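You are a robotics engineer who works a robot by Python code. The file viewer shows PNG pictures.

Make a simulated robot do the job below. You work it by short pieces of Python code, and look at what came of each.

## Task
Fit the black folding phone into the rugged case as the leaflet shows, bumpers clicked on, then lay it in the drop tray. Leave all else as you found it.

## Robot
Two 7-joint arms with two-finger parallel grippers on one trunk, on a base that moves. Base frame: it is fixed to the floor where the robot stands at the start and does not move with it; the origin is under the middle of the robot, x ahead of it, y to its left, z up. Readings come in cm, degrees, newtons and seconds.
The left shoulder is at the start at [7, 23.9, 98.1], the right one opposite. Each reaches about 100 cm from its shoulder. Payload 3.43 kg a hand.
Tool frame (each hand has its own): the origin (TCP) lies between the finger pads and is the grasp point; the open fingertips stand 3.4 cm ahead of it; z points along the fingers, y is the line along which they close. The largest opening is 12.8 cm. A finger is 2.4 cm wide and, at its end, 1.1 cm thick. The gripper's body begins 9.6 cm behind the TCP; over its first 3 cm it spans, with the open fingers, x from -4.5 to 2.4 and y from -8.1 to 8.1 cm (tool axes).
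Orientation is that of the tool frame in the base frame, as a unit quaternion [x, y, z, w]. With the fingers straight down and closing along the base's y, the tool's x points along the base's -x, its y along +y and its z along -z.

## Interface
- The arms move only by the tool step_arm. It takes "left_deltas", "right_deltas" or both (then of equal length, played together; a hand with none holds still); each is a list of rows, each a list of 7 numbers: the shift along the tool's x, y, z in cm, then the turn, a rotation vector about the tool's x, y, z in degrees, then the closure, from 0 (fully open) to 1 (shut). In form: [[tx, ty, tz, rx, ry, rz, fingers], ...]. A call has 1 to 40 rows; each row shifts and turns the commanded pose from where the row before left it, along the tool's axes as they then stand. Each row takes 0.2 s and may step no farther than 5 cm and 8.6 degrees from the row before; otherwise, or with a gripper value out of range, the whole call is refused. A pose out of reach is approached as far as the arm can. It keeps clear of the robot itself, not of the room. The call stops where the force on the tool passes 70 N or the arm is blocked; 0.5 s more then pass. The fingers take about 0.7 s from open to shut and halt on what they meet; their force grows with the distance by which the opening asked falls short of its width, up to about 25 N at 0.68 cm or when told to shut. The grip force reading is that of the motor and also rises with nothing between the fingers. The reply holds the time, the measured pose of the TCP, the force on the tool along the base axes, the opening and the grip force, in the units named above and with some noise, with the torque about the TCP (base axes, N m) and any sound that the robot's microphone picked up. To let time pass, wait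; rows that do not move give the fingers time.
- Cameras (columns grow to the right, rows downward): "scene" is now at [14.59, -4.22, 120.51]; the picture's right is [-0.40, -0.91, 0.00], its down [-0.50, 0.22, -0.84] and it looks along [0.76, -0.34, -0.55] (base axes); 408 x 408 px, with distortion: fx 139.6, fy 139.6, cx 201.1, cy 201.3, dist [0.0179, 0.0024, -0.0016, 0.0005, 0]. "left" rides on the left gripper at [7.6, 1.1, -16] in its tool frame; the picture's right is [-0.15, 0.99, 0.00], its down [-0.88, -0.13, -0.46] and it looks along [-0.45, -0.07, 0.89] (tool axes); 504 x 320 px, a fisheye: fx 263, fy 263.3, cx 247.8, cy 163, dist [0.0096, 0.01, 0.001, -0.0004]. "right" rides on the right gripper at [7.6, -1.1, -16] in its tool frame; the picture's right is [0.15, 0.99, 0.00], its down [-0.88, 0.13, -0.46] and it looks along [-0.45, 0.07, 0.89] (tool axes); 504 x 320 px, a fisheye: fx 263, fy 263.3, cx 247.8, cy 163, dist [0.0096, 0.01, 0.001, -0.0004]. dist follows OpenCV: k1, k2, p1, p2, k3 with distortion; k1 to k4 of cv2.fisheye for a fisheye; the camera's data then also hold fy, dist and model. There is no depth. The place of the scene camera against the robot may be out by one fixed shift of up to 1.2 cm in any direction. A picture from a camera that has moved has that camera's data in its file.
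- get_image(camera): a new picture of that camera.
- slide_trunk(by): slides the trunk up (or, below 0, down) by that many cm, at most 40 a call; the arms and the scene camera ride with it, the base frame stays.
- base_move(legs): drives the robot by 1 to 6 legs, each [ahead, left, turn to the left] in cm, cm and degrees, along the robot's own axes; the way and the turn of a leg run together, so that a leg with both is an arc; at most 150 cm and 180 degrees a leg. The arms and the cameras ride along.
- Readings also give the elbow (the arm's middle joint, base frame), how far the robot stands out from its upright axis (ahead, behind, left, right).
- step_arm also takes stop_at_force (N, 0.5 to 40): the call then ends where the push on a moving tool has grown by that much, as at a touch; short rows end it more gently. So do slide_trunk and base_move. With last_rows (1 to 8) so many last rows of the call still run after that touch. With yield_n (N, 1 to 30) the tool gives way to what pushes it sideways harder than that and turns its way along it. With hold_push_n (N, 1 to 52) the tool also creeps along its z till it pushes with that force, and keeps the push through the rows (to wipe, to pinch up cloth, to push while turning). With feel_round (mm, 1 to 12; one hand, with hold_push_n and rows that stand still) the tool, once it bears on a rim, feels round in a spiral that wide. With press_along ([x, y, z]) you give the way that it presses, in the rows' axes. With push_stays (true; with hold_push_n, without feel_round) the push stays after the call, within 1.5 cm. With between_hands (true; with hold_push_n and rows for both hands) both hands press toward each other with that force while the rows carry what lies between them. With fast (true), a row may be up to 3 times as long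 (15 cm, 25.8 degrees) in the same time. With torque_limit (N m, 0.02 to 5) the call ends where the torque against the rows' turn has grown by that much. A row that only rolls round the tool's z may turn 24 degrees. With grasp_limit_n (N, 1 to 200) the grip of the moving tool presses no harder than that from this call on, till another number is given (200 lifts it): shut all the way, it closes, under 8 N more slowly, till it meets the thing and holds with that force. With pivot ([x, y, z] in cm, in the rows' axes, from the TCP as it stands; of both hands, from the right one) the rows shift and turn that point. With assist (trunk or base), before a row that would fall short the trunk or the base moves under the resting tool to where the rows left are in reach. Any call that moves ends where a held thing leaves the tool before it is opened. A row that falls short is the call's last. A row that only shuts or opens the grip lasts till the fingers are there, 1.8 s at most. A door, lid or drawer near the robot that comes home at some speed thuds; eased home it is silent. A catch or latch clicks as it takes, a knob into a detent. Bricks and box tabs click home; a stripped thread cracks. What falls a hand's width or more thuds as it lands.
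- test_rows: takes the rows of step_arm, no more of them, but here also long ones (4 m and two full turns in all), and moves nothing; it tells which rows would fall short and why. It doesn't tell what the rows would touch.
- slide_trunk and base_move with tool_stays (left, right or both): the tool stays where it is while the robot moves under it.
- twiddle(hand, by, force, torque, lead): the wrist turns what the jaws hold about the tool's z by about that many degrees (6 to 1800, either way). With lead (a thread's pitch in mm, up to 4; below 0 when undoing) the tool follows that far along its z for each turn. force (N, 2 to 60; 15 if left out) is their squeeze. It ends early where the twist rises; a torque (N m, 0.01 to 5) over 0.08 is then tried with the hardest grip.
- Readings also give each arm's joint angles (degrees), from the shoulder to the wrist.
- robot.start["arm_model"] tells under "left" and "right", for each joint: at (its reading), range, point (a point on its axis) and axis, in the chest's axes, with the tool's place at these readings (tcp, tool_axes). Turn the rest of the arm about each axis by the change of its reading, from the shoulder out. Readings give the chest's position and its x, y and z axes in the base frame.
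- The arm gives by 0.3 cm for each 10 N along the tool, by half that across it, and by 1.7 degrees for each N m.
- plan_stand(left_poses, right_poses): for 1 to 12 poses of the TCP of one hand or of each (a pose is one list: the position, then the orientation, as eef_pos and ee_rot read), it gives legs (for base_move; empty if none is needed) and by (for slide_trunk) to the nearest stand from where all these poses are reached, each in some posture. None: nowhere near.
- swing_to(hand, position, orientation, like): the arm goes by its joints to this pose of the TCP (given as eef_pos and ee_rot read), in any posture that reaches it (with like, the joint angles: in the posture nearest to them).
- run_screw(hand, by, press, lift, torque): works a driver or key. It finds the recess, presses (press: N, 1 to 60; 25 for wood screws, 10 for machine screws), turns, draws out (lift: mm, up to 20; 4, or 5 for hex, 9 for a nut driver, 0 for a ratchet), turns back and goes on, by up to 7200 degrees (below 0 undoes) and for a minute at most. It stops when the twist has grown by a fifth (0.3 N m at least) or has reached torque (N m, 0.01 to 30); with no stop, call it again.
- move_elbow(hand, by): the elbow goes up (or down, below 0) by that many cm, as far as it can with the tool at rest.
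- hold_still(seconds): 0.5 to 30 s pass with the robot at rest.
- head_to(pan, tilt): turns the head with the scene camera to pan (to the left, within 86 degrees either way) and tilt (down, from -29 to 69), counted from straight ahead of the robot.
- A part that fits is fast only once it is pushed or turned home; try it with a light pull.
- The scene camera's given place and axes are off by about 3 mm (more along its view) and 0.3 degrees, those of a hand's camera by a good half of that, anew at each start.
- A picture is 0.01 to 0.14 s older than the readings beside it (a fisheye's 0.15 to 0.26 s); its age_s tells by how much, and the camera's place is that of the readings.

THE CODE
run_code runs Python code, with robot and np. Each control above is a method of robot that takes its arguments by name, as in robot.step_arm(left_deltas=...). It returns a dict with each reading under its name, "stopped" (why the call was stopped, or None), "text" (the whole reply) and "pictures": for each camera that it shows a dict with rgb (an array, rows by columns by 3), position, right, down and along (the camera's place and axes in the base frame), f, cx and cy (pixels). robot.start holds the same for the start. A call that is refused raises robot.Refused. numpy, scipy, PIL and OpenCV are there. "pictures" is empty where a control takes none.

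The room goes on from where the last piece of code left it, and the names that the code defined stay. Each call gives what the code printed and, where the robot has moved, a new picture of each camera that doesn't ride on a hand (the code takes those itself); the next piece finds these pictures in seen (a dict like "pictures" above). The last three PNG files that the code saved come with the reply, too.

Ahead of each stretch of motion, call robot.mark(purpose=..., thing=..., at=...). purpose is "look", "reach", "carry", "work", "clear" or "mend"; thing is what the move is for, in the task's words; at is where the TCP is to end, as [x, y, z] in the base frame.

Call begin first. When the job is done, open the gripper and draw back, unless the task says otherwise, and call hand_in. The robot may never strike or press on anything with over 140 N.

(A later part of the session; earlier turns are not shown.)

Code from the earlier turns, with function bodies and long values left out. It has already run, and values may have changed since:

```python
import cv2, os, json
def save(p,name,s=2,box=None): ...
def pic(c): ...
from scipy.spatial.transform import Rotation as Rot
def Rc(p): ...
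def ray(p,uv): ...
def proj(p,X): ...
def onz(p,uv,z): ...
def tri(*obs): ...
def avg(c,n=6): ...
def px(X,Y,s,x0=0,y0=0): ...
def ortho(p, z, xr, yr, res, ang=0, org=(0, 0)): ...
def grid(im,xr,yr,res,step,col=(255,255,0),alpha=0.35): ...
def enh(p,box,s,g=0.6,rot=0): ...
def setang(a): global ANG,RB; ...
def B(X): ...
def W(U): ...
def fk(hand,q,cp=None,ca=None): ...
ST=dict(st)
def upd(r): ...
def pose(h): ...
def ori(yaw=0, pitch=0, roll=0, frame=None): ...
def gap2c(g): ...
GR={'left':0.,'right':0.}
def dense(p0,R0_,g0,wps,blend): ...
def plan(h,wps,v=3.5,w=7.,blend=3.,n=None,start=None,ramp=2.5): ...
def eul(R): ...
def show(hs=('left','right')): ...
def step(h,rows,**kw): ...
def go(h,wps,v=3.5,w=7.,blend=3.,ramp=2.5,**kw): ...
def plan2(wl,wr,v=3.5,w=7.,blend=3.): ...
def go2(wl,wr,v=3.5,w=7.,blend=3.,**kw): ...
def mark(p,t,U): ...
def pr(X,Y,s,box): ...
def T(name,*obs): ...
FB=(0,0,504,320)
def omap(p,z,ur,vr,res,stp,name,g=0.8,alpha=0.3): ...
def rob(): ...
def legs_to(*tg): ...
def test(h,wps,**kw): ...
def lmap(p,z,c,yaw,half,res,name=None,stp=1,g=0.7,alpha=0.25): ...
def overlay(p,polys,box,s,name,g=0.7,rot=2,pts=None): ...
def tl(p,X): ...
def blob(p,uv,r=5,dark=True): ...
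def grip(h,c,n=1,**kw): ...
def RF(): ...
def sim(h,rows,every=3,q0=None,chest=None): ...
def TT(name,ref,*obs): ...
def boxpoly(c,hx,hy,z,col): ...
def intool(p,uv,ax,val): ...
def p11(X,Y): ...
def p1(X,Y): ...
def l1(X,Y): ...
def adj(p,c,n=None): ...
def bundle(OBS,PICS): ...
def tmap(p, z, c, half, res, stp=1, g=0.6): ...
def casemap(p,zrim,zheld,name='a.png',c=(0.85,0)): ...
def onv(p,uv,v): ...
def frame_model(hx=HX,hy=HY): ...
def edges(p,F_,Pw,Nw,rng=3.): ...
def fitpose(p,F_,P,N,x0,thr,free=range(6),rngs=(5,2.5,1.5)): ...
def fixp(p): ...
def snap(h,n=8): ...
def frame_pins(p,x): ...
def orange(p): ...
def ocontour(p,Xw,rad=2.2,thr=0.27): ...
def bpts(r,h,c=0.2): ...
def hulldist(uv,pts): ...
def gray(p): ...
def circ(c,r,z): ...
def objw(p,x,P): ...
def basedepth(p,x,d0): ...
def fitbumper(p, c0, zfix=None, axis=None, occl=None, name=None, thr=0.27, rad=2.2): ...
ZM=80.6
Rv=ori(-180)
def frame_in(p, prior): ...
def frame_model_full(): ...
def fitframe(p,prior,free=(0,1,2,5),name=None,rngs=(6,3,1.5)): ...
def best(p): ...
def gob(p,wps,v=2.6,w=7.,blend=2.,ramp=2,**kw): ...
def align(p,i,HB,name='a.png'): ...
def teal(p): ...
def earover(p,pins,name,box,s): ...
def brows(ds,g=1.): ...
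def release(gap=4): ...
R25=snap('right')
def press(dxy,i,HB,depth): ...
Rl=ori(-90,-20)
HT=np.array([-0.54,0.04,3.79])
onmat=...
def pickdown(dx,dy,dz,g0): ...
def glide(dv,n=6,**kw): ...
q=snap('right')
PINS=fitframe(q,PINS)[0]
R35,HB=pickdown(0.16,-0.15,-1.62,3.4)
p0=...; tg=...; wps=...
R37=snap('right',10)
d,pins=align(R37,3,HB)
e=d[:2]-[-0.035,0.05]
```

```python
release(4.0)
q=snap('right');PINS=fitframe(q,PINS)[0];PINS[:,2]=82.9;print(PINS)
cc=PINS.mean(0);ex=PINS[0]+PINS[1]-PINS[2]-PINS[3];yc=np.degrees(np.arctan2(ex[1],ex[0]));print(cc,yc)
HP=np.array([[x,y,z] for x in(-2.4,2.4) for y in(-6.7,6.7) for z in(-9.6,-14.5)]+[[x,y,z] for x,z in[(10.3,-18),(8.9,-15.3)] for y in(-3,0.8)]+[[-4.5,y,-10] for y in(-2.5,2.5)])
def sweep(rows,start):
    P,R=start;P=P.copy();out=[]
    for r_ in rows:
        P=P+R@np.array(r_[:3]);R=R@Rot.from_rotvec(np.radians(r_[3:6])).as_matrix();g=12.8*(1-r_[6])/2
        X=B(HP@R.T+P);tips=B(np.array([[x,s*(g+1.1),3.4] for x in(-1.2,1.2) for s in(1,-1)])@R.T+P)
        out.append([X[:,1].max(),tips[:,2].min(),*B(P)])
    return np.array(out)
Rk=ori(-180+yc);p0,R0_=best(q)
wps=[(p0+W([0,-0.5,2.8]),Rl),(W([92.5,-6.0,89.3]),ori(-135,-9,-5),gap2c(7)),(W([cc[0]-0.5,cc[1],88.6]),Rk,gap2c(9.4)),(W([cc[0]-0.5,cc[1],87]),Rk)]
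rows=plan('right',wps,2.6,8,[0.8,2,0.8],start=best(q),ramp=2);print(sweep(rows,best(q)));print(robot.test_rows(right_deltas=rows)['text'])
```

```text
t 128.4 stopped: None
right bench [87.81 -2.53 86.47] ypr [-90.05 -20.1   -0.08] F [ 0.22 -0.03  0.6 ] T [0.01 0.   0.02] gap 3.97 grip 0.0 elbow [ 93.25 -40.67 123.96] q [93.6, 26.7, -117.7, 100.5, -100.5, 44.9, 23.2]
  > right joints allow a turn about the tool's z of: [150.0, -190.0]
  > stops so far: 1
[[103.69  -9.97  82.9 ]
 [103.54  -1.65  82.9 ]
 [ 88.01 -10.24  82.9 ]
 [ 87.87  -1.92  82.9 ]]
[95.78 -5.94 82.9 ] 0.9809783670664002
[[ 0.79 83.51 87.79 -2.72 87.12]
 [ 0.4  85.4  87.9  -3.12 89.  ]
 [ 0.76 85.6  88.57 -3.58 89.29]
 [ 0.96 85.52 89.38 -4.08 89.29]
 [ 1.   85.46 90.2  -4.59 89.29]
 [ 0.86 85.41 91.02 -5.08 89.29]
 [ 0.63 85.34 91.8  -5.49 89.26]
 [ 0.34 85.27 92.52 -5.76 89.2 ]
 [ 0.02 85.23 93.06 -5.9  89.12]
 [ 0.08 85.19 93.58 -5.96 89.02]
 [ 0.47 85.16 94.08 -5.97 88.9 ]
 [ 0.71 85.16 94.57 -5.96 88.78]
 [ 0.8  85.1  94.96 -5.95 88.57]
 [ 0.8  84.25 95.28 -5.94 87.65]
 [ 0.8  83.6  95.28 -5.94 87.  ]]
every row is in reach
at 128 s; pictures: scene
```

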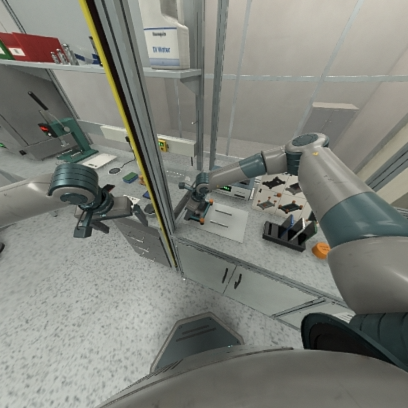

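```python
mark('reach','phone in the rugged case',[cc[0]-0.5,cc[1],84.1])
gob(q,wps,v=1.5,w=8,blend=[0.8,2,0.8])
R38=snap('right',10);pins,err,n=fitframe(R38,PINS);print(pins,err,n)
dc=pins.mean(0)-B(R38['tcp']);ex=pins[0]+pins[1]-pins[2]-pins[3];print(dc,np.degrees(np.arctan2(ex[1],ex[0])),eul(R38['Rt']))
enh(R38,FB,2.5,0.6,0).save('a.png');enh(snap('left'),(40,110,150,220),9,0.6,2).save('c.png')
```

```text
t 132.4 stopped: None
right bench [95.34 -5.91 87.15] ypr [-179.15    0.11    0.02] F [ 0.92  0.41 -0.6 ] T [-0.01 -0.03  0.03] gap 9.35 grip 0.0 elbow [ 92.63 -36.92 124.47] q [94.4, 21.8, -117.3, 81.5, -81.6, 65.2, 90.4]
  > right joints allow a turn about the tool's z of: [80.0, -260.0]
  > stops so far: 1
[[103.51  -9.63  82.84]
 [103.36  -1.31  82.84]
 [ 87.83  -9.9   82.84]
 [ 87.69  -1.58  82.84]] 0.39 246
[ 0.12  0.14 -4.31] 0.9880507205997652 [-178.86    0.01   -0.02]
at 132 s; pictures: scene, a.png, c.png
```

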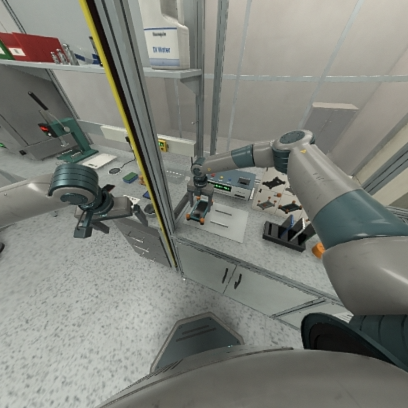

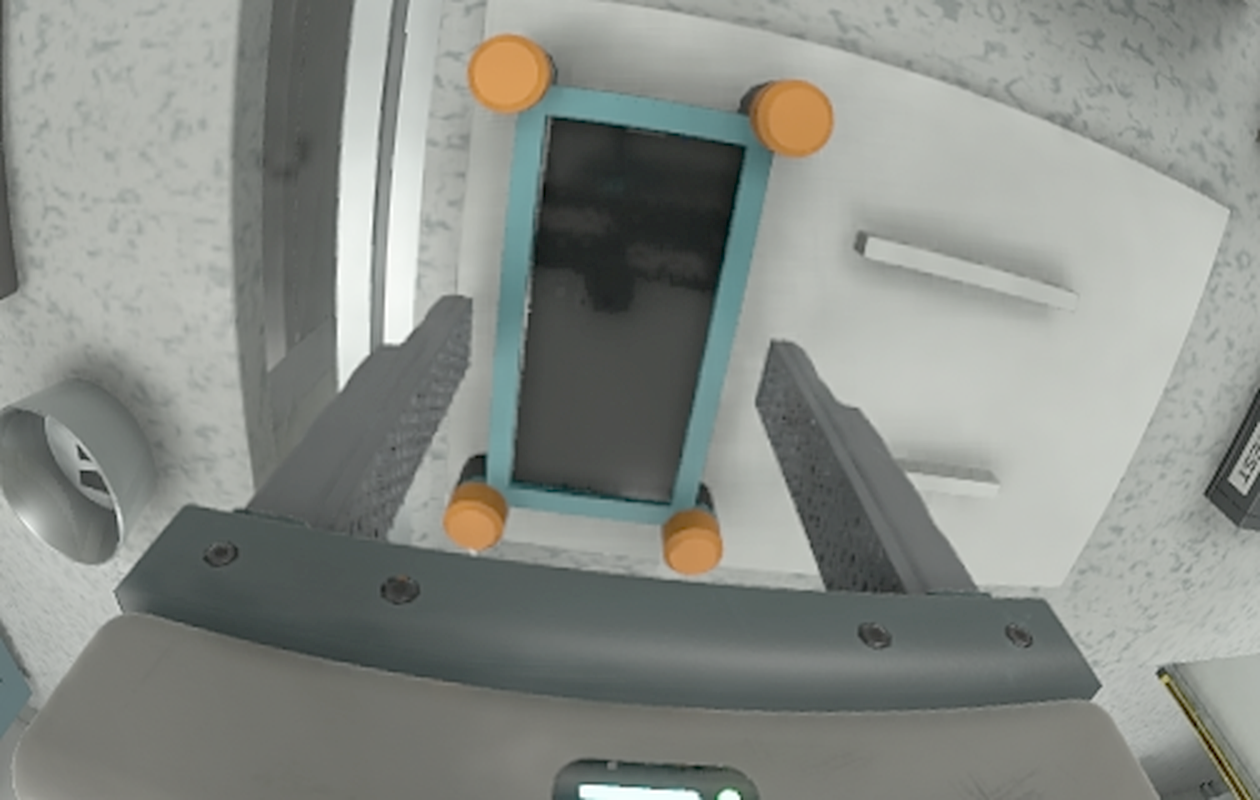

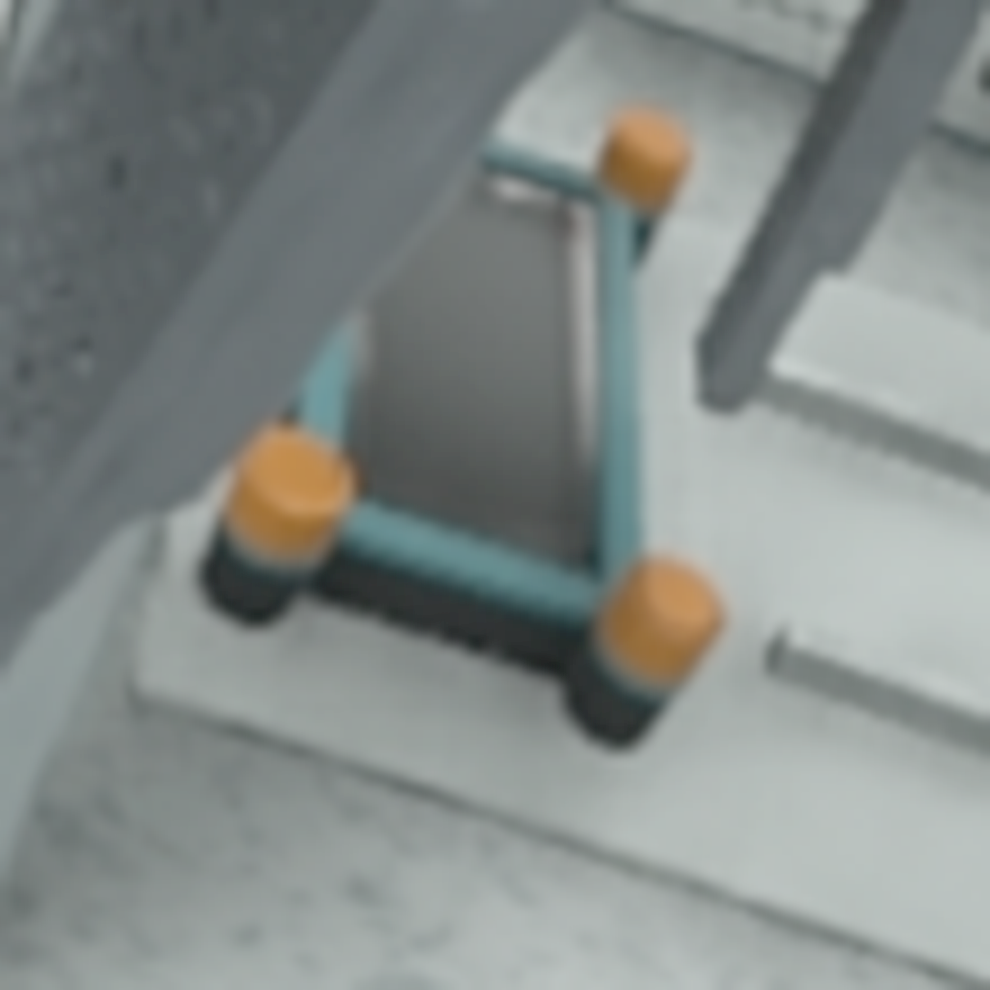

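```python
def bumpers(p,pins):
    for q_ in pins:
        c=fitbumper(p,p['Rt'].T@(W(q_)-p['tcp']));print(B(tl(p,c[0]))-q_,c[1])
bumpers(R38,pins)
g=GR['right']
step('right',brows([[0,0.07,-0.4],[0,0.07,-0.5],[0,0,-0.5],[0,0,-0.5],[0,0,-0.5],[0,0,-0.4],[0,0,-0.25]],g),stop_at_force=3)
grip('right',1)
R39=snap('right',10);pins,err,n=fitframe(R39,pins);print(pins,err,n,B(R39['tcp']))
enh(R39,FB,2.5,0.6,0).save('a.png');enh(snap('left'),(40,110,150,220),9,0.6,2).save('c.png')
```

```text
[0.02 0.15 0.54] 0.09
[ 0.01 -0.01  0.53] 0.11
[-0.1  -0.04 -0.07] 0.1
[0.04 0.06 0.15] 0.12
t 134.2 stopped: None
right bench [95.55 -5.79 84.05] ypr [-179.04    0.11    0.02] F [-0.66  0.41  0.4 ] T [-0.    0.01  0.01] gap 9.35 grip 0.2 elbow [ 92.54 -36.57 122.65] q [91.7, 20.9, -117.9, 79.7, -83.1, 63.4, 90.2]
  > right joints allow a turn about the tool's z of: [80.0, -260.0]
  > stops so far: 1
t 135.1 stopped: None
right bench [95.54 -5.81 84.05] ypr [-179.04    0.11    0.02] F [-0.82  0.57  0.4 ] T [-0.14 -0.18 -0.02] gap 7.86 grip 25.3 elbow [ 92.54 -36.57 122.65] q [91.7, 21.0, -117.9, 79.7, -83.1, 63.3, 90.2]
  > left_mean force: [-0.22, -0.03, -0.19]
  > right_mean force: [-0.09, 0.23, 0.64]
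  > right joints allow a turn about the tool's z of: [80.0, -260.0]
  > stops so far: 1
[[103.47  -9.92  82.78]
 [103.34  -1.6   82.78]
 [ 87.79 -10.14  82.78]
 [ 87.67  -1.83  82.78]] 0.4 203 [95.44 -5.86 83.92]
at 135 s; pictures: scene, a.png, c.png
```

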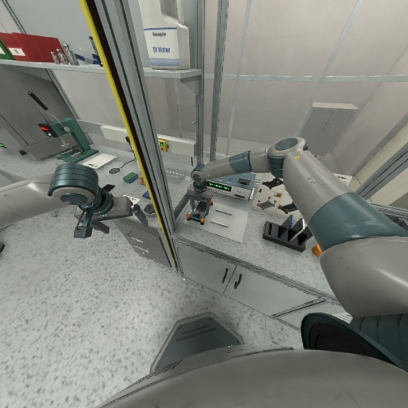

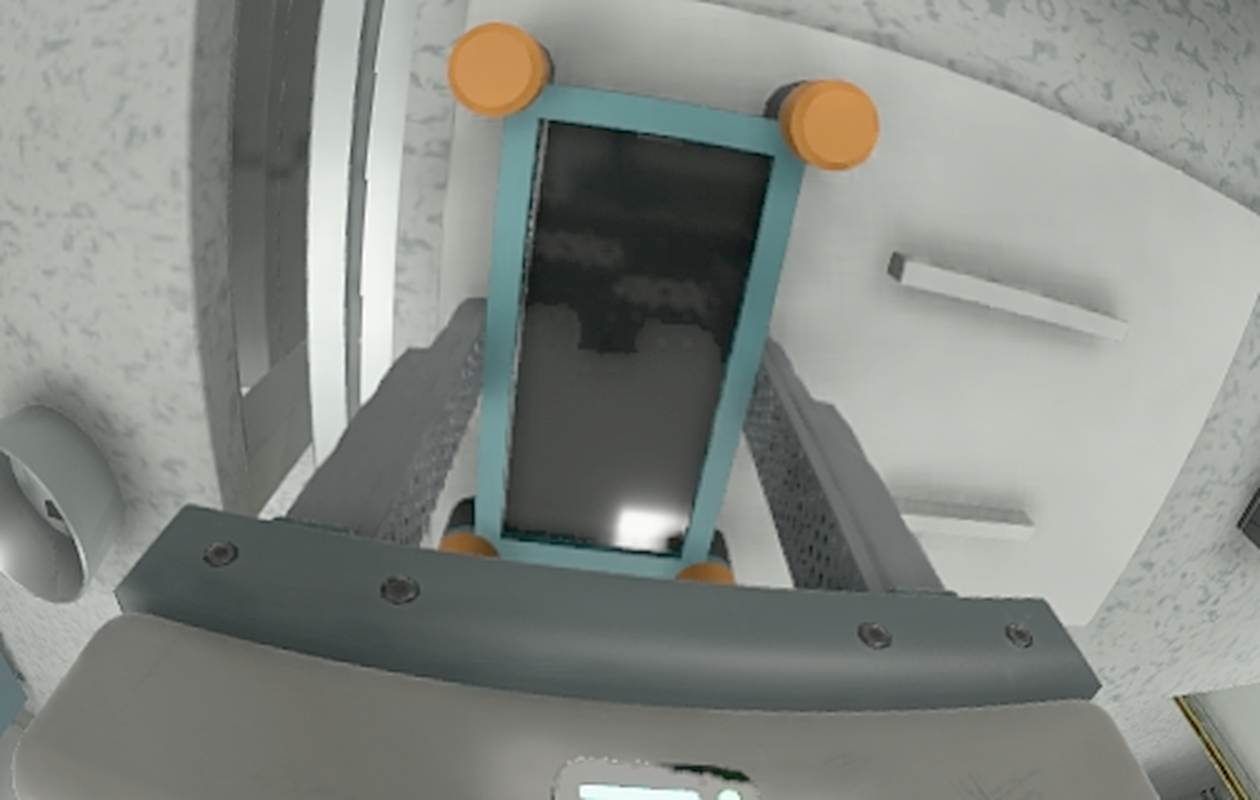

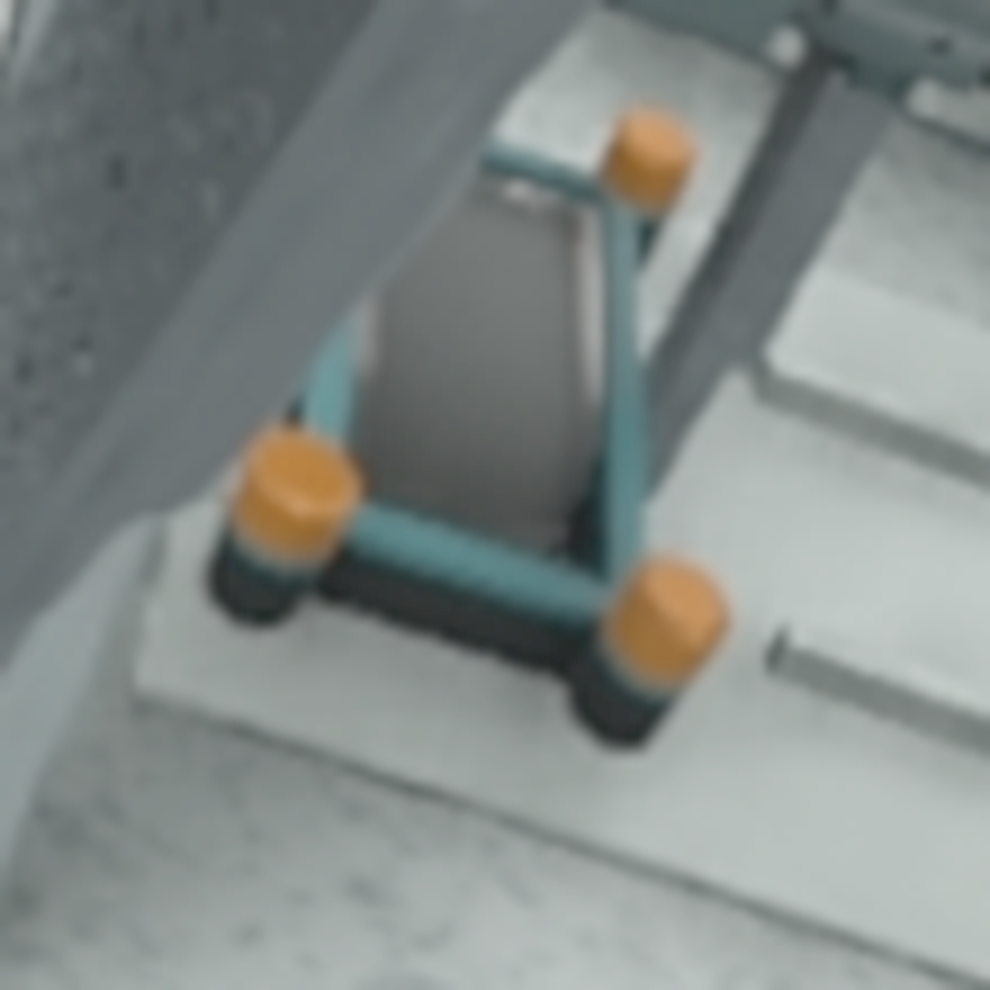

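```python
mark('carry','phone in the rugged case',[106,-136,83])
p0,R0_=best(R39);XG=frame_in(R39,pins)
wps=[(p0+W([0,-0.5,7]),Rk),(W([91,-22,101.5]),Rk)]
if test('right',wps):
    gob(R39,wps,v=3,blend=[3.5],ramp=3)
    R40=snap('right',10);pins,err,n=fitframe(R40,frame_pins(R40,XG));print(XG,frame_in(R40,pins))
    enh(R40,FB,2.5,0.6,0).save('a.png');S8=avg('scene');enh(S8,(180,130,330,260),7,0.8).save('b.png');enh(snap('left'),FB,2.5,0.6,2).save('c.png')
```

```text
10 every row is in reach
t 138.0 stopped: None
right bench [ 90.97 -21.81 101.55] ypr [-179.04    0.24   -0.08] F [ 0.76  0.25 -3.2 ] T [-0.03 -0.01  0.02] gap 7.86 grip 24.8 elbow [ 92.61 -54.78 134.46] q [113.4, 43.9, -118.1, 114.0, -79.0, 73.0, 97.8]
  > right joints allow a turn about the tool's z of: [80.0, -270.0]
  > stops so far: 1
[ 0.12  0.02  1.14 -0.    0.    0.27] [0.06 0.02 1.17 0.1  0.1  0.31]
at 138 s; pictures: scene, a.png, b.png, c.png
```

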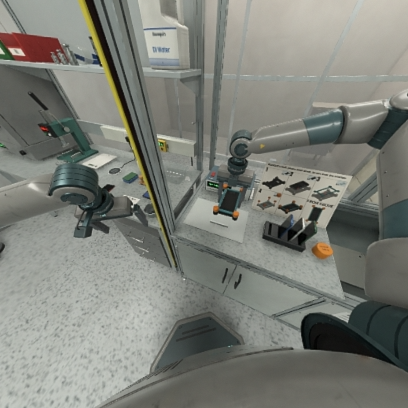

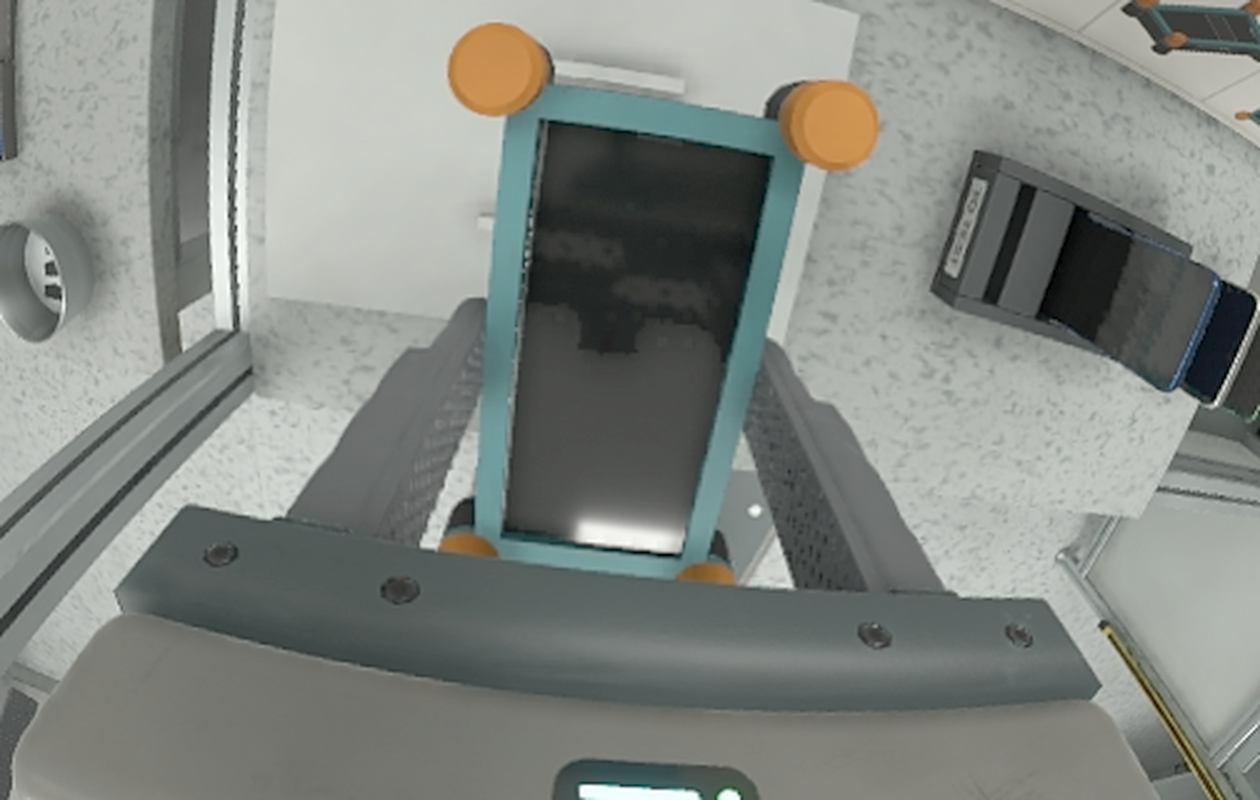

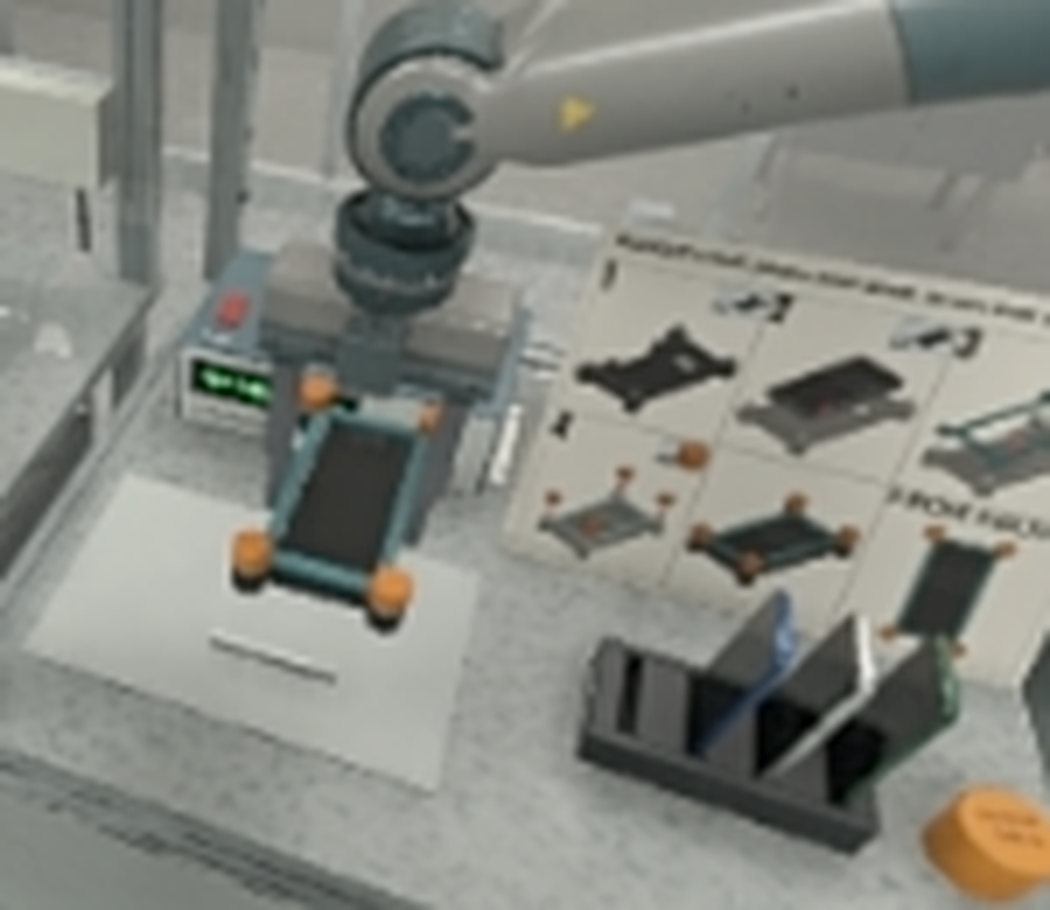

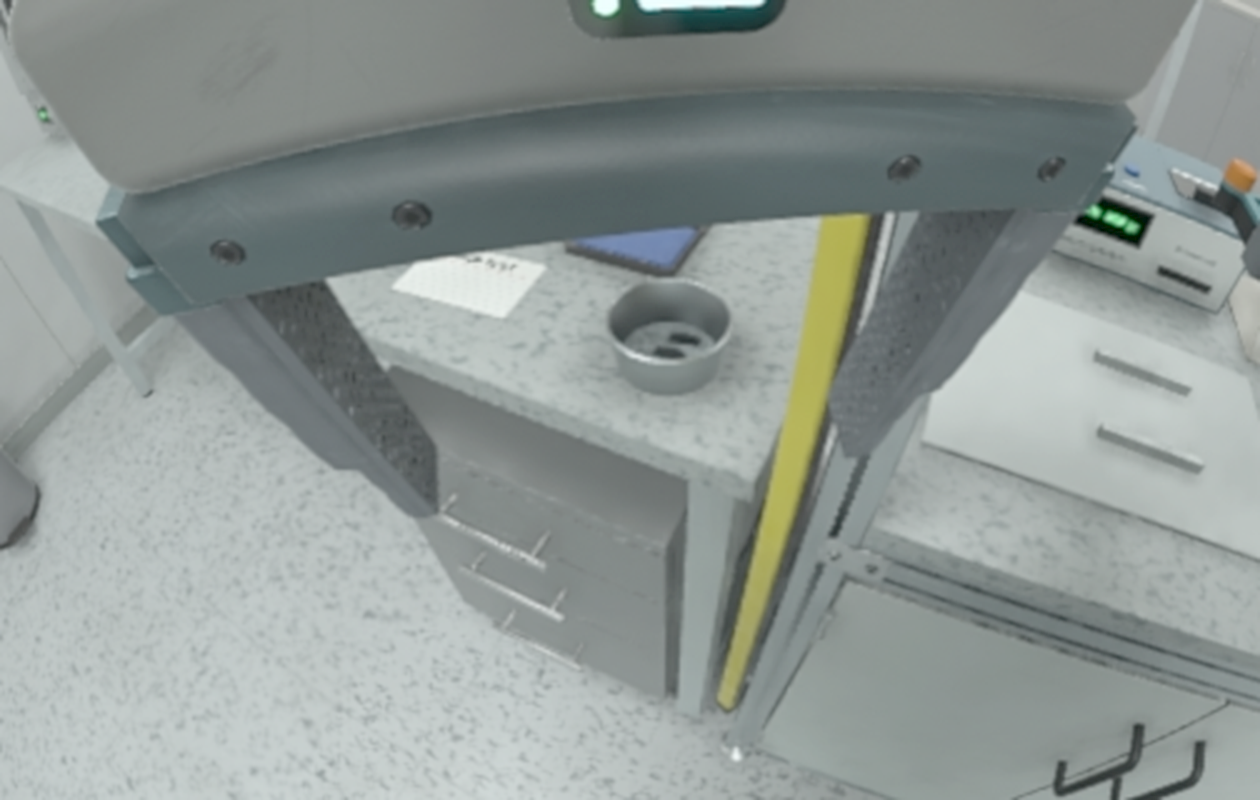

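```python
upd(robot.base_move(legs=legs_to((38,-84,20))));show();print(rob())
p0,R0_=pose('right')
wps=[(W([106,-135.5,94]),Rv),(W([106,-135.5,84.6]),Rv)]
test('right',wps,v=3,blend=5,ramp=3);sim('right',plan('right',wps,v=3,blend=5,ramp=3))
S9=avg('scene');save(S9,'a.png',3)
```

```text
t 141.4 stopped: None
left bench [ 78.3  -49.52 102.16] ypr [19.01 15.17 -0.12] F [ 0.19  0.38 -0.2 ] T [-0.01  0.02  0.  ] gap 12.8 grip 0.1 elbow [ 57.19 -22.22 117.52] q [78.7, 44.7, -71.8, 134.3, 75.7, -101.8, 85.2]
right bench [ 97.24 -88.15 101.54] ypr [165.69  -0.39   0.12] F [ 0.15 -0.79 -4.  ] T [ 0.07  0.02 -0.01] gap 7.86 grip 25.0 elbow [  90.03 -120.31  134.87] q [113.5, 43.8, -118.2, 114.3, -79.4, 73.1, 98.2]
  > stops so far: 1
[ 37.37 -84.02  18.9 ]
22 every row is in reach
0 tcp [ 96.96 -88.65 101.77] elbow [  89.82 -120.37  134.58] wrist [ 96.75 -88.58 125.36] q [ 114.   44. -118.  114.  -80.   73.   98.]
3 tcp [ 98.22 -95.4  100.69] elbow [  87.24 -126.21  132.93] wrist [ 98.03 -95.35 124.28] q [ 114.   53. -121.  115.  -82.   74.   89.]
6 tcp [  99.84 -104.09   99.31] elbow [  83.07 -132.51  130.51] wrist [  99.68 -104.05  122.9 ] q [ 115.   64. -123.  114.  -84.   76.   75.]
9 tcp [ 101.46 -112.77   97.92] elbow [  78.76 -137.08  128.07] wrist [ 101.32 -112.75  121.51] q [ 116.   73. -125.  109.  -86.   78.   60.]
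12 tcp [ 103.08 -121.45   96.53] elbow [  75.24 -139.89  126.01] wrist [ 102.97 -121.45  120.12] q [ 117.   79. -126.  101.  -87.   79.   43.]
15 tcp [ 104.7  -130.14   95.14] elbow [  73.23 -141.21  124.73] wrist [ 104.62 -130.15  118.73] q [ 116.   83. -126.   90.  -87.   79.   27.]
18 tcp [ 105.71 -135.49   89.35] elbow [  74.09 -140.73  123.92] wrist [ 105.65 -135.51  112.94] q [ 109.   82. -130.   80.  -83.   70.   15.]
21 tcp [ 105.72 -135.49   84.88] elbow [  75.58 -139.8   123.32] wrist [ 105.66 -135.51  108.47] q [ 104.   79. -132.   77.  -80.   63.   14.]
at 141 s; pictures: scene, a.png
```

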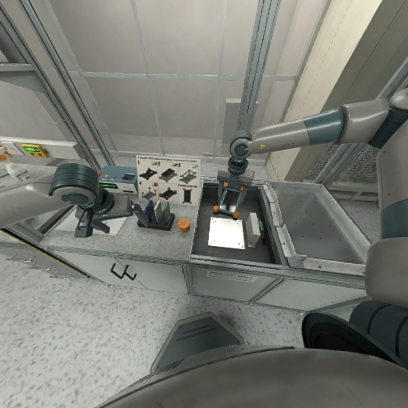

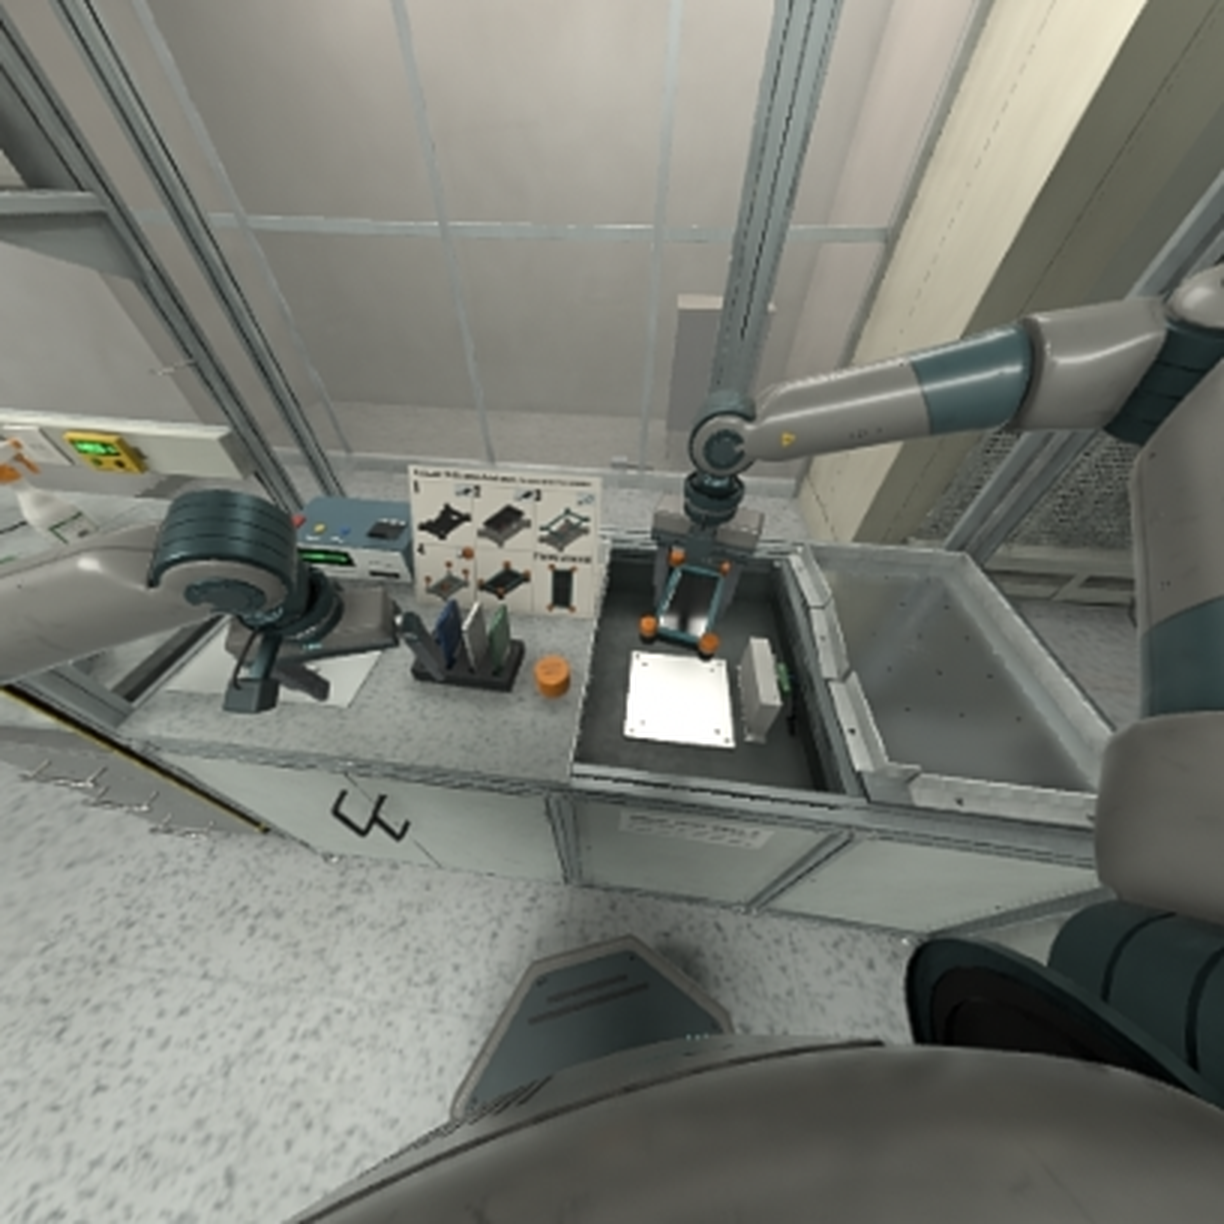

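```python
wps=[(W([106,-135.8,93]),Rv),(W([106,-135.8,84.3]),Rv)]
go('right',wps,v=3,blend=4.3,ramp=3)
if ST['stopped'] is None:
    step('right',brows([[0,0,-0.35]]*3+[[0,0,-0.17]]*8),stop_at_force=5)
R41=snap('right');enh(R41,FB,2.5,0.7,0).save('a.png')
```

```text
t 146.7 stopped: None
right bench [ 106.06 -135.83   84.17] ypr [179.8    0.09   0.13] F [ 0.09 -1.23 -3.6 ] T [ 0.02  0.02 -0.01] gap 7.86 grip 25.2 elbow [  75.28 -139.99  121.91] q [95.8, 79.8, -122.3, 76.8, -82.5, 64.5, 14.4]
  > right joints allow a turn about the tool's z of: [160.0, -180.0]
  > stops so far: 1
t 149.3 stopped: stopped in row 10 (right hand): the force on the tool changed by as much as was asked; the commanded pose now lies on the row's line, as far along as the tool got
right bench [ 105.99 -135.74   82.53] ypr [179.8  -0.    0. ] F [-0.16  0.16 -3.4 ] T [ 0.04 -0.07 -0.04] gap 7.86 grip 25.0 elbow [  75.61 -139.73  121.8 ] q [93.2, 79.0, -122.3, 76.0, -81.8, 62.0, 14.2]
  > right joints allow a turn about the tool's z of: [160.0, -180.0]
  > stops so far: 1
  > stopped in row 10 (right hand): the force on the tool changed by as much as was asked; the commanded pose now lies on the row's line, as far along as the tool got
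at 149 s; pictures: scene, a.png
```

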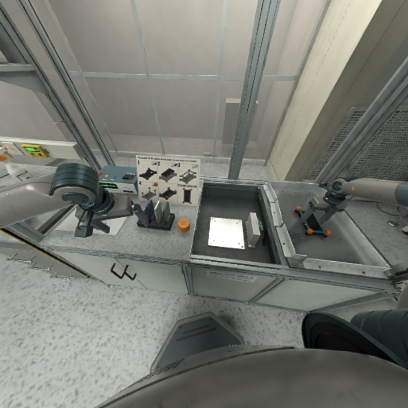

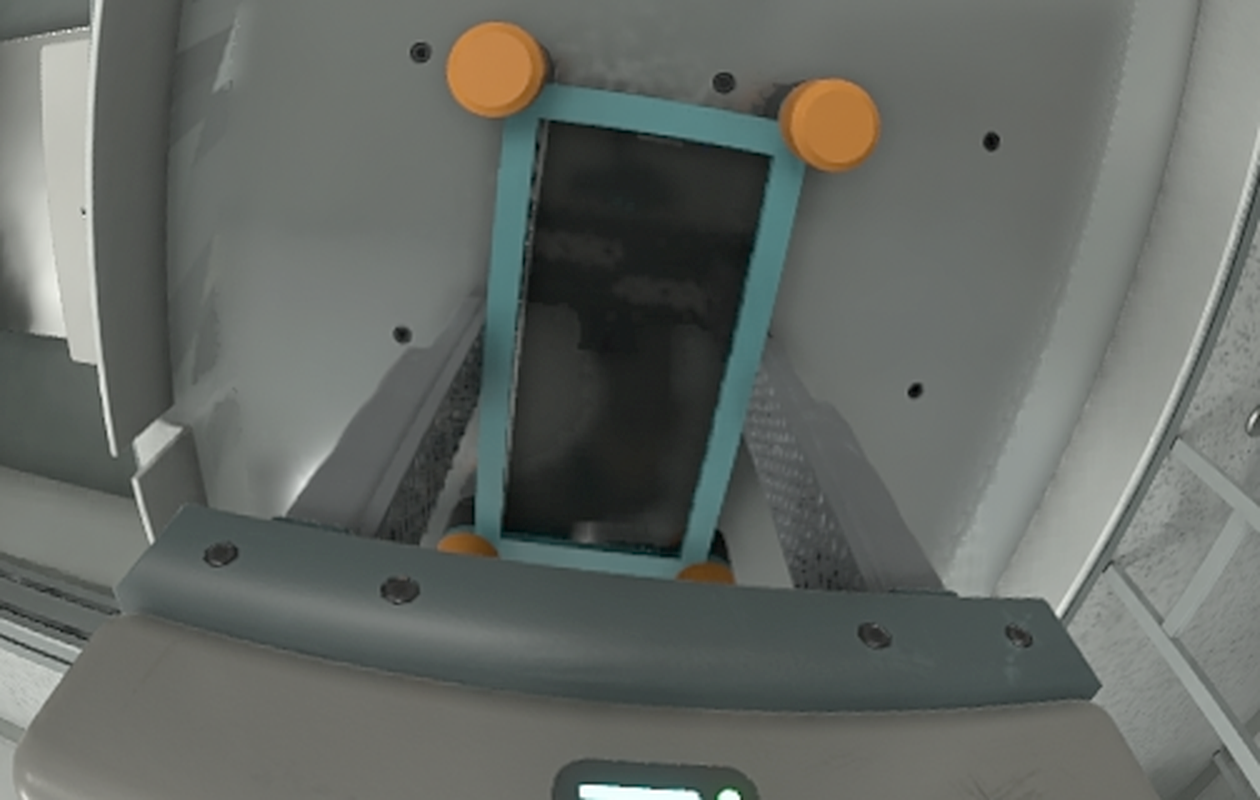

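```python
step('right',brows([[0,0,-0.13]]))
mark('clear','phone in the rugged case',[103,-130,100])
grip('right',gap2c(10.5))
R42=snap('right');p0,R0_=pose('right')
go('right',[(p0+[0,0,8],Rv,0.),(W([103,-130,100]),Rv,0.)],v=3,blend=2.5)
R43=snap('right',10)
pins0=fitframe(R42,frame_pins(R42,XG))[0];pins,err,n=fitframe(R43,pins0);print(pins0,pins);bumpers(R43,pins)
enh(R43,FB,2.5,0.7,0).save('a.png');enh(R43,(220,0,370,160),6.5,0.7,0).save('b.png');S10=avg('scene');save(S10,'c.png',3)
```

```text
t 149.6 stopped: None
right bench [ 105.99 -135.71   82.53] ypr [179.8  -0.    0. ] F [ 1.1 -0.8 -1.8] T [ 0.08 -0.16 -0.09] gap 7.86 grip 25.2 elbow [  75.61 -139.73  121.8 ] q [93.2, 78.9, -122.3, 76.0, -81.7, 61.9, 14.2]
  > right joints allow a turn about the tool's z of: [160.0, -180.0]
  > stops so far: 1
t 150.4 stopped: None
right bench [ 105.94 -135.69   82.41] ypr [179.8  -0.    0. ] F [ 0.34 -1.05  2.3 ] T [ 0.06 -0.06 -0.01] gap 10.45 grip 0.0 elbow [  75.67 -140.05  121.69] q [93.0, 78.9, -122.3, 76.0, -81.6, 61.7, 14.1]
  > left_mean force: [0.05, -0.09, 0.29]
  > right_mean force: [0.01, -0.08, 0.59]
  > right joints allow a turn about the tool's z of: [160.0, -180.0]
  > stops so far: 1
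t 152.6 stopped: None
right bench [ 102.91 -130.07  100.12] ypr [-179.73    0.13   -0.1 ] F [-0.54  0.35 -0.1 ] T [ 0.03 -0.02 -0.02] gap 12.78 grip 0.1 elbow [  71.06 -142.29  123.69] q [108.2, 86.7, -107.7, 94.7, -89.0, 90.3, 26.7]
  > right joints allow a turn about the tool's z of: [140.0, -190.0]
  > stops so far: 1
[[ 113.98 -139.94   81.35]
 [ 114.04 -131.63   81.35]
 [  98.3  -139.84   81.35]
 [  98.36 -131.52   81.35]] [[ 113.91 -139.73   81.65]
 [ 113.99 -131.41   81.65]
 [  98.23 -139.59   81.65]
 [  98.31 -131.27   81.65]]
[-0.08  0.32  1.14] 0.2
[-0.28  0.17  2.39] 0.13
[0.27 0.17 0.74] 0.16
[0.24 0.01 0.66] 0.15
at 153 s; pictures: scene, a.png, b.png, c.png
```

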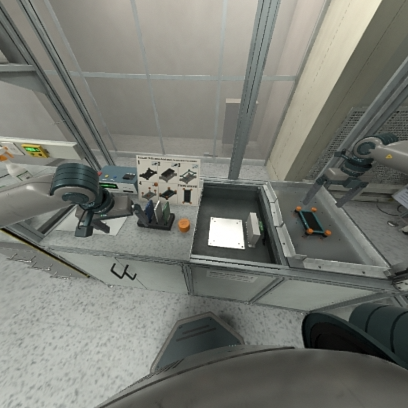

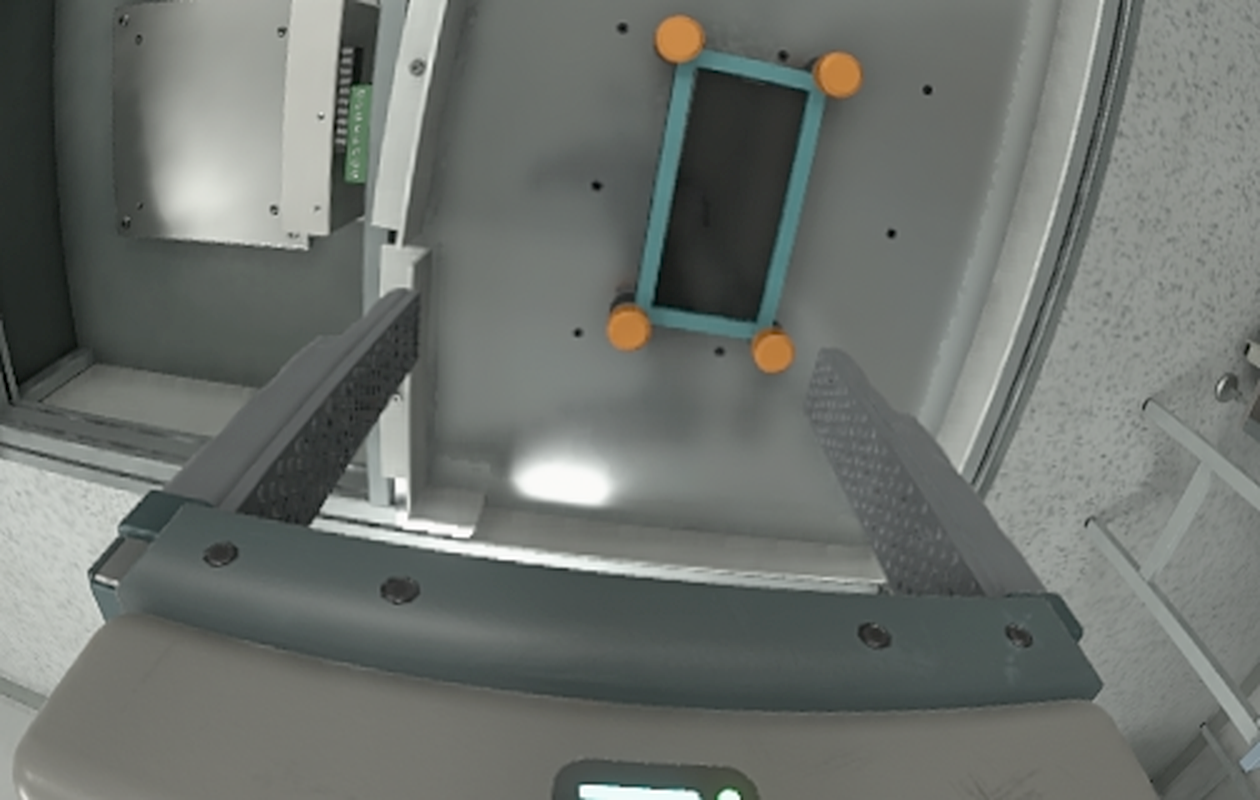

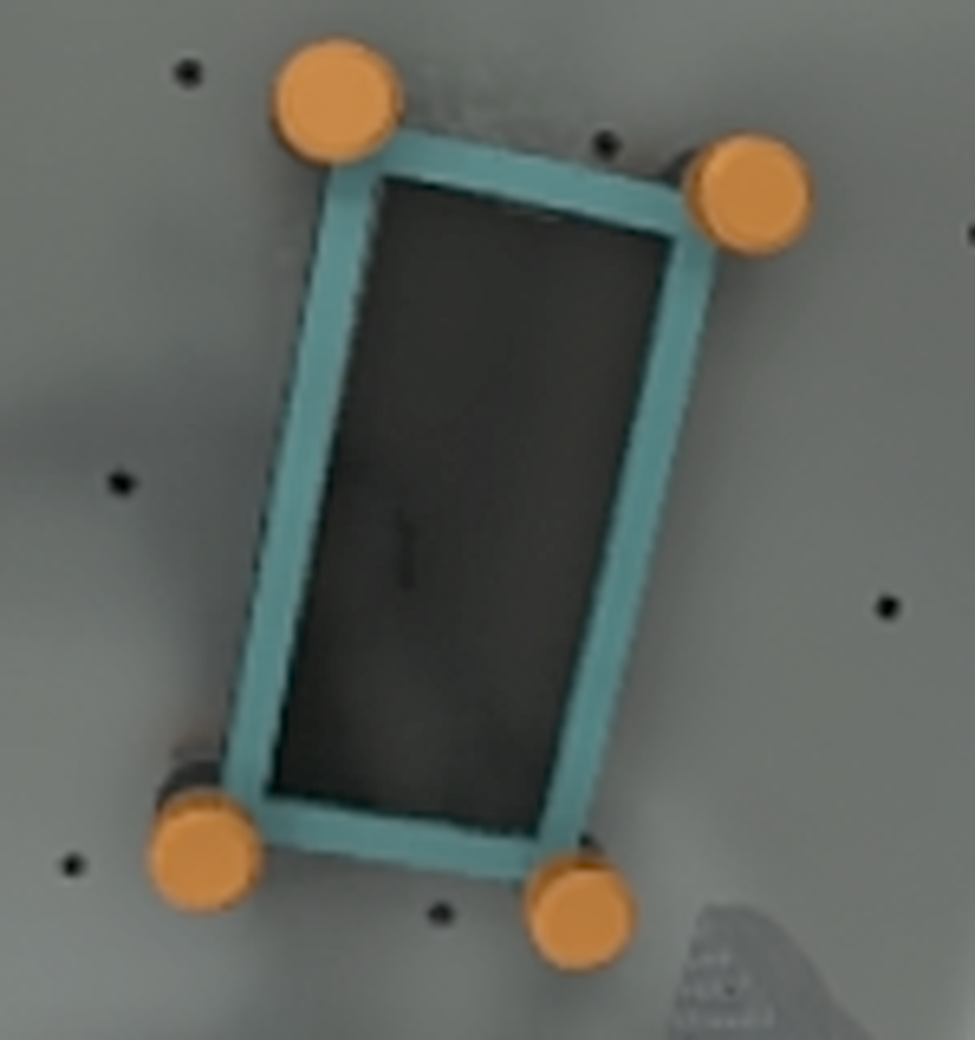

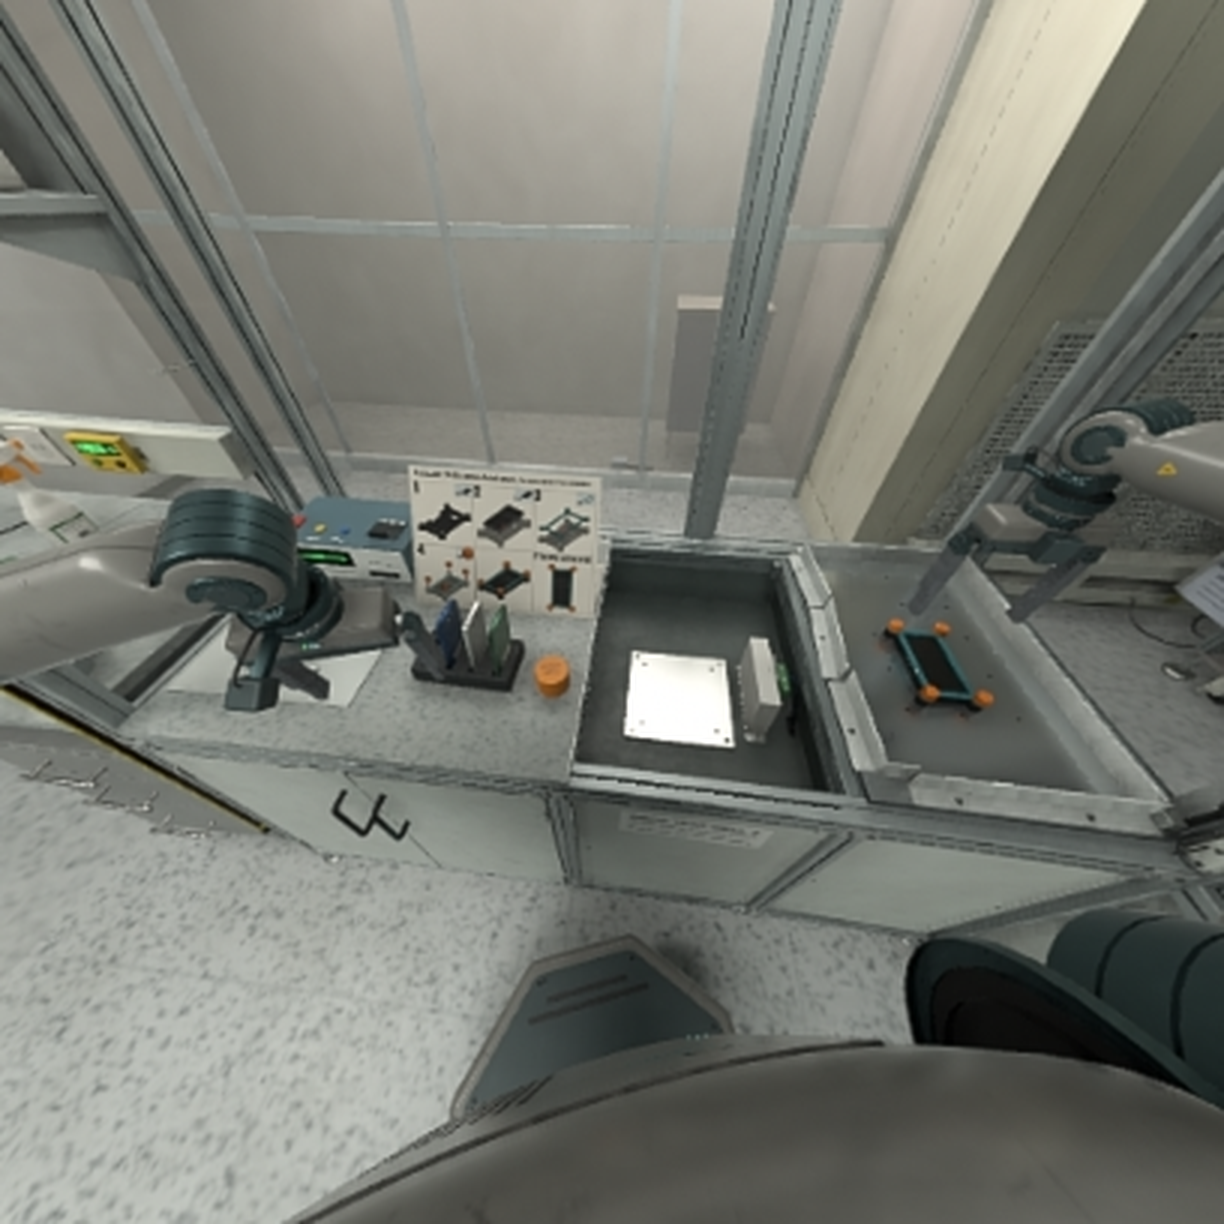

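```python
for p in(R39,R42):
    pn=fitframe(p,frame_pins(p,XG))[0];bumpers(p,pn[:2])
for q_ in pins:
    Xw=W(q_+[0,0,0.7]);obs=[]
    for p,rad in((R43,2.2),(S10,1.4)):
        cs=ocontour(p,Xw,rad);M=cv2.moments(cs.astype(np.float32));obs.append((p,(M['m10']/M['m00'],M['m01']/M['m00'])))
    T('bumper middle',*obs)
enh(S10,(285,198,340,245),18,0.7).save('a.png')
```

```text
[0.06 0.04 0.26] 0.11
[ 0.03 -0.06  0.44] 0.1
[0.01 0.12 0.44] 0.17
[-0.02 -0.07  0.54] 0.16
bumper middle [ 114.19 -139.96   80.99] [[-1.3, -1.3], [0.5, 0.1]]
bumper middle [ 114.17 -131.41   80.91] [[-0.6, -0.7], [0.2, 0.1]]
bumper middle [  98.14 -139.62   81.52] [[-1.5, -1.3], [0.8, 0.1]]
bumper middle [  98.17 -131.24   81.67] [[-0.8, -0.7], [0.4, 0.1]]
at 153 s; pictures: a.png
```

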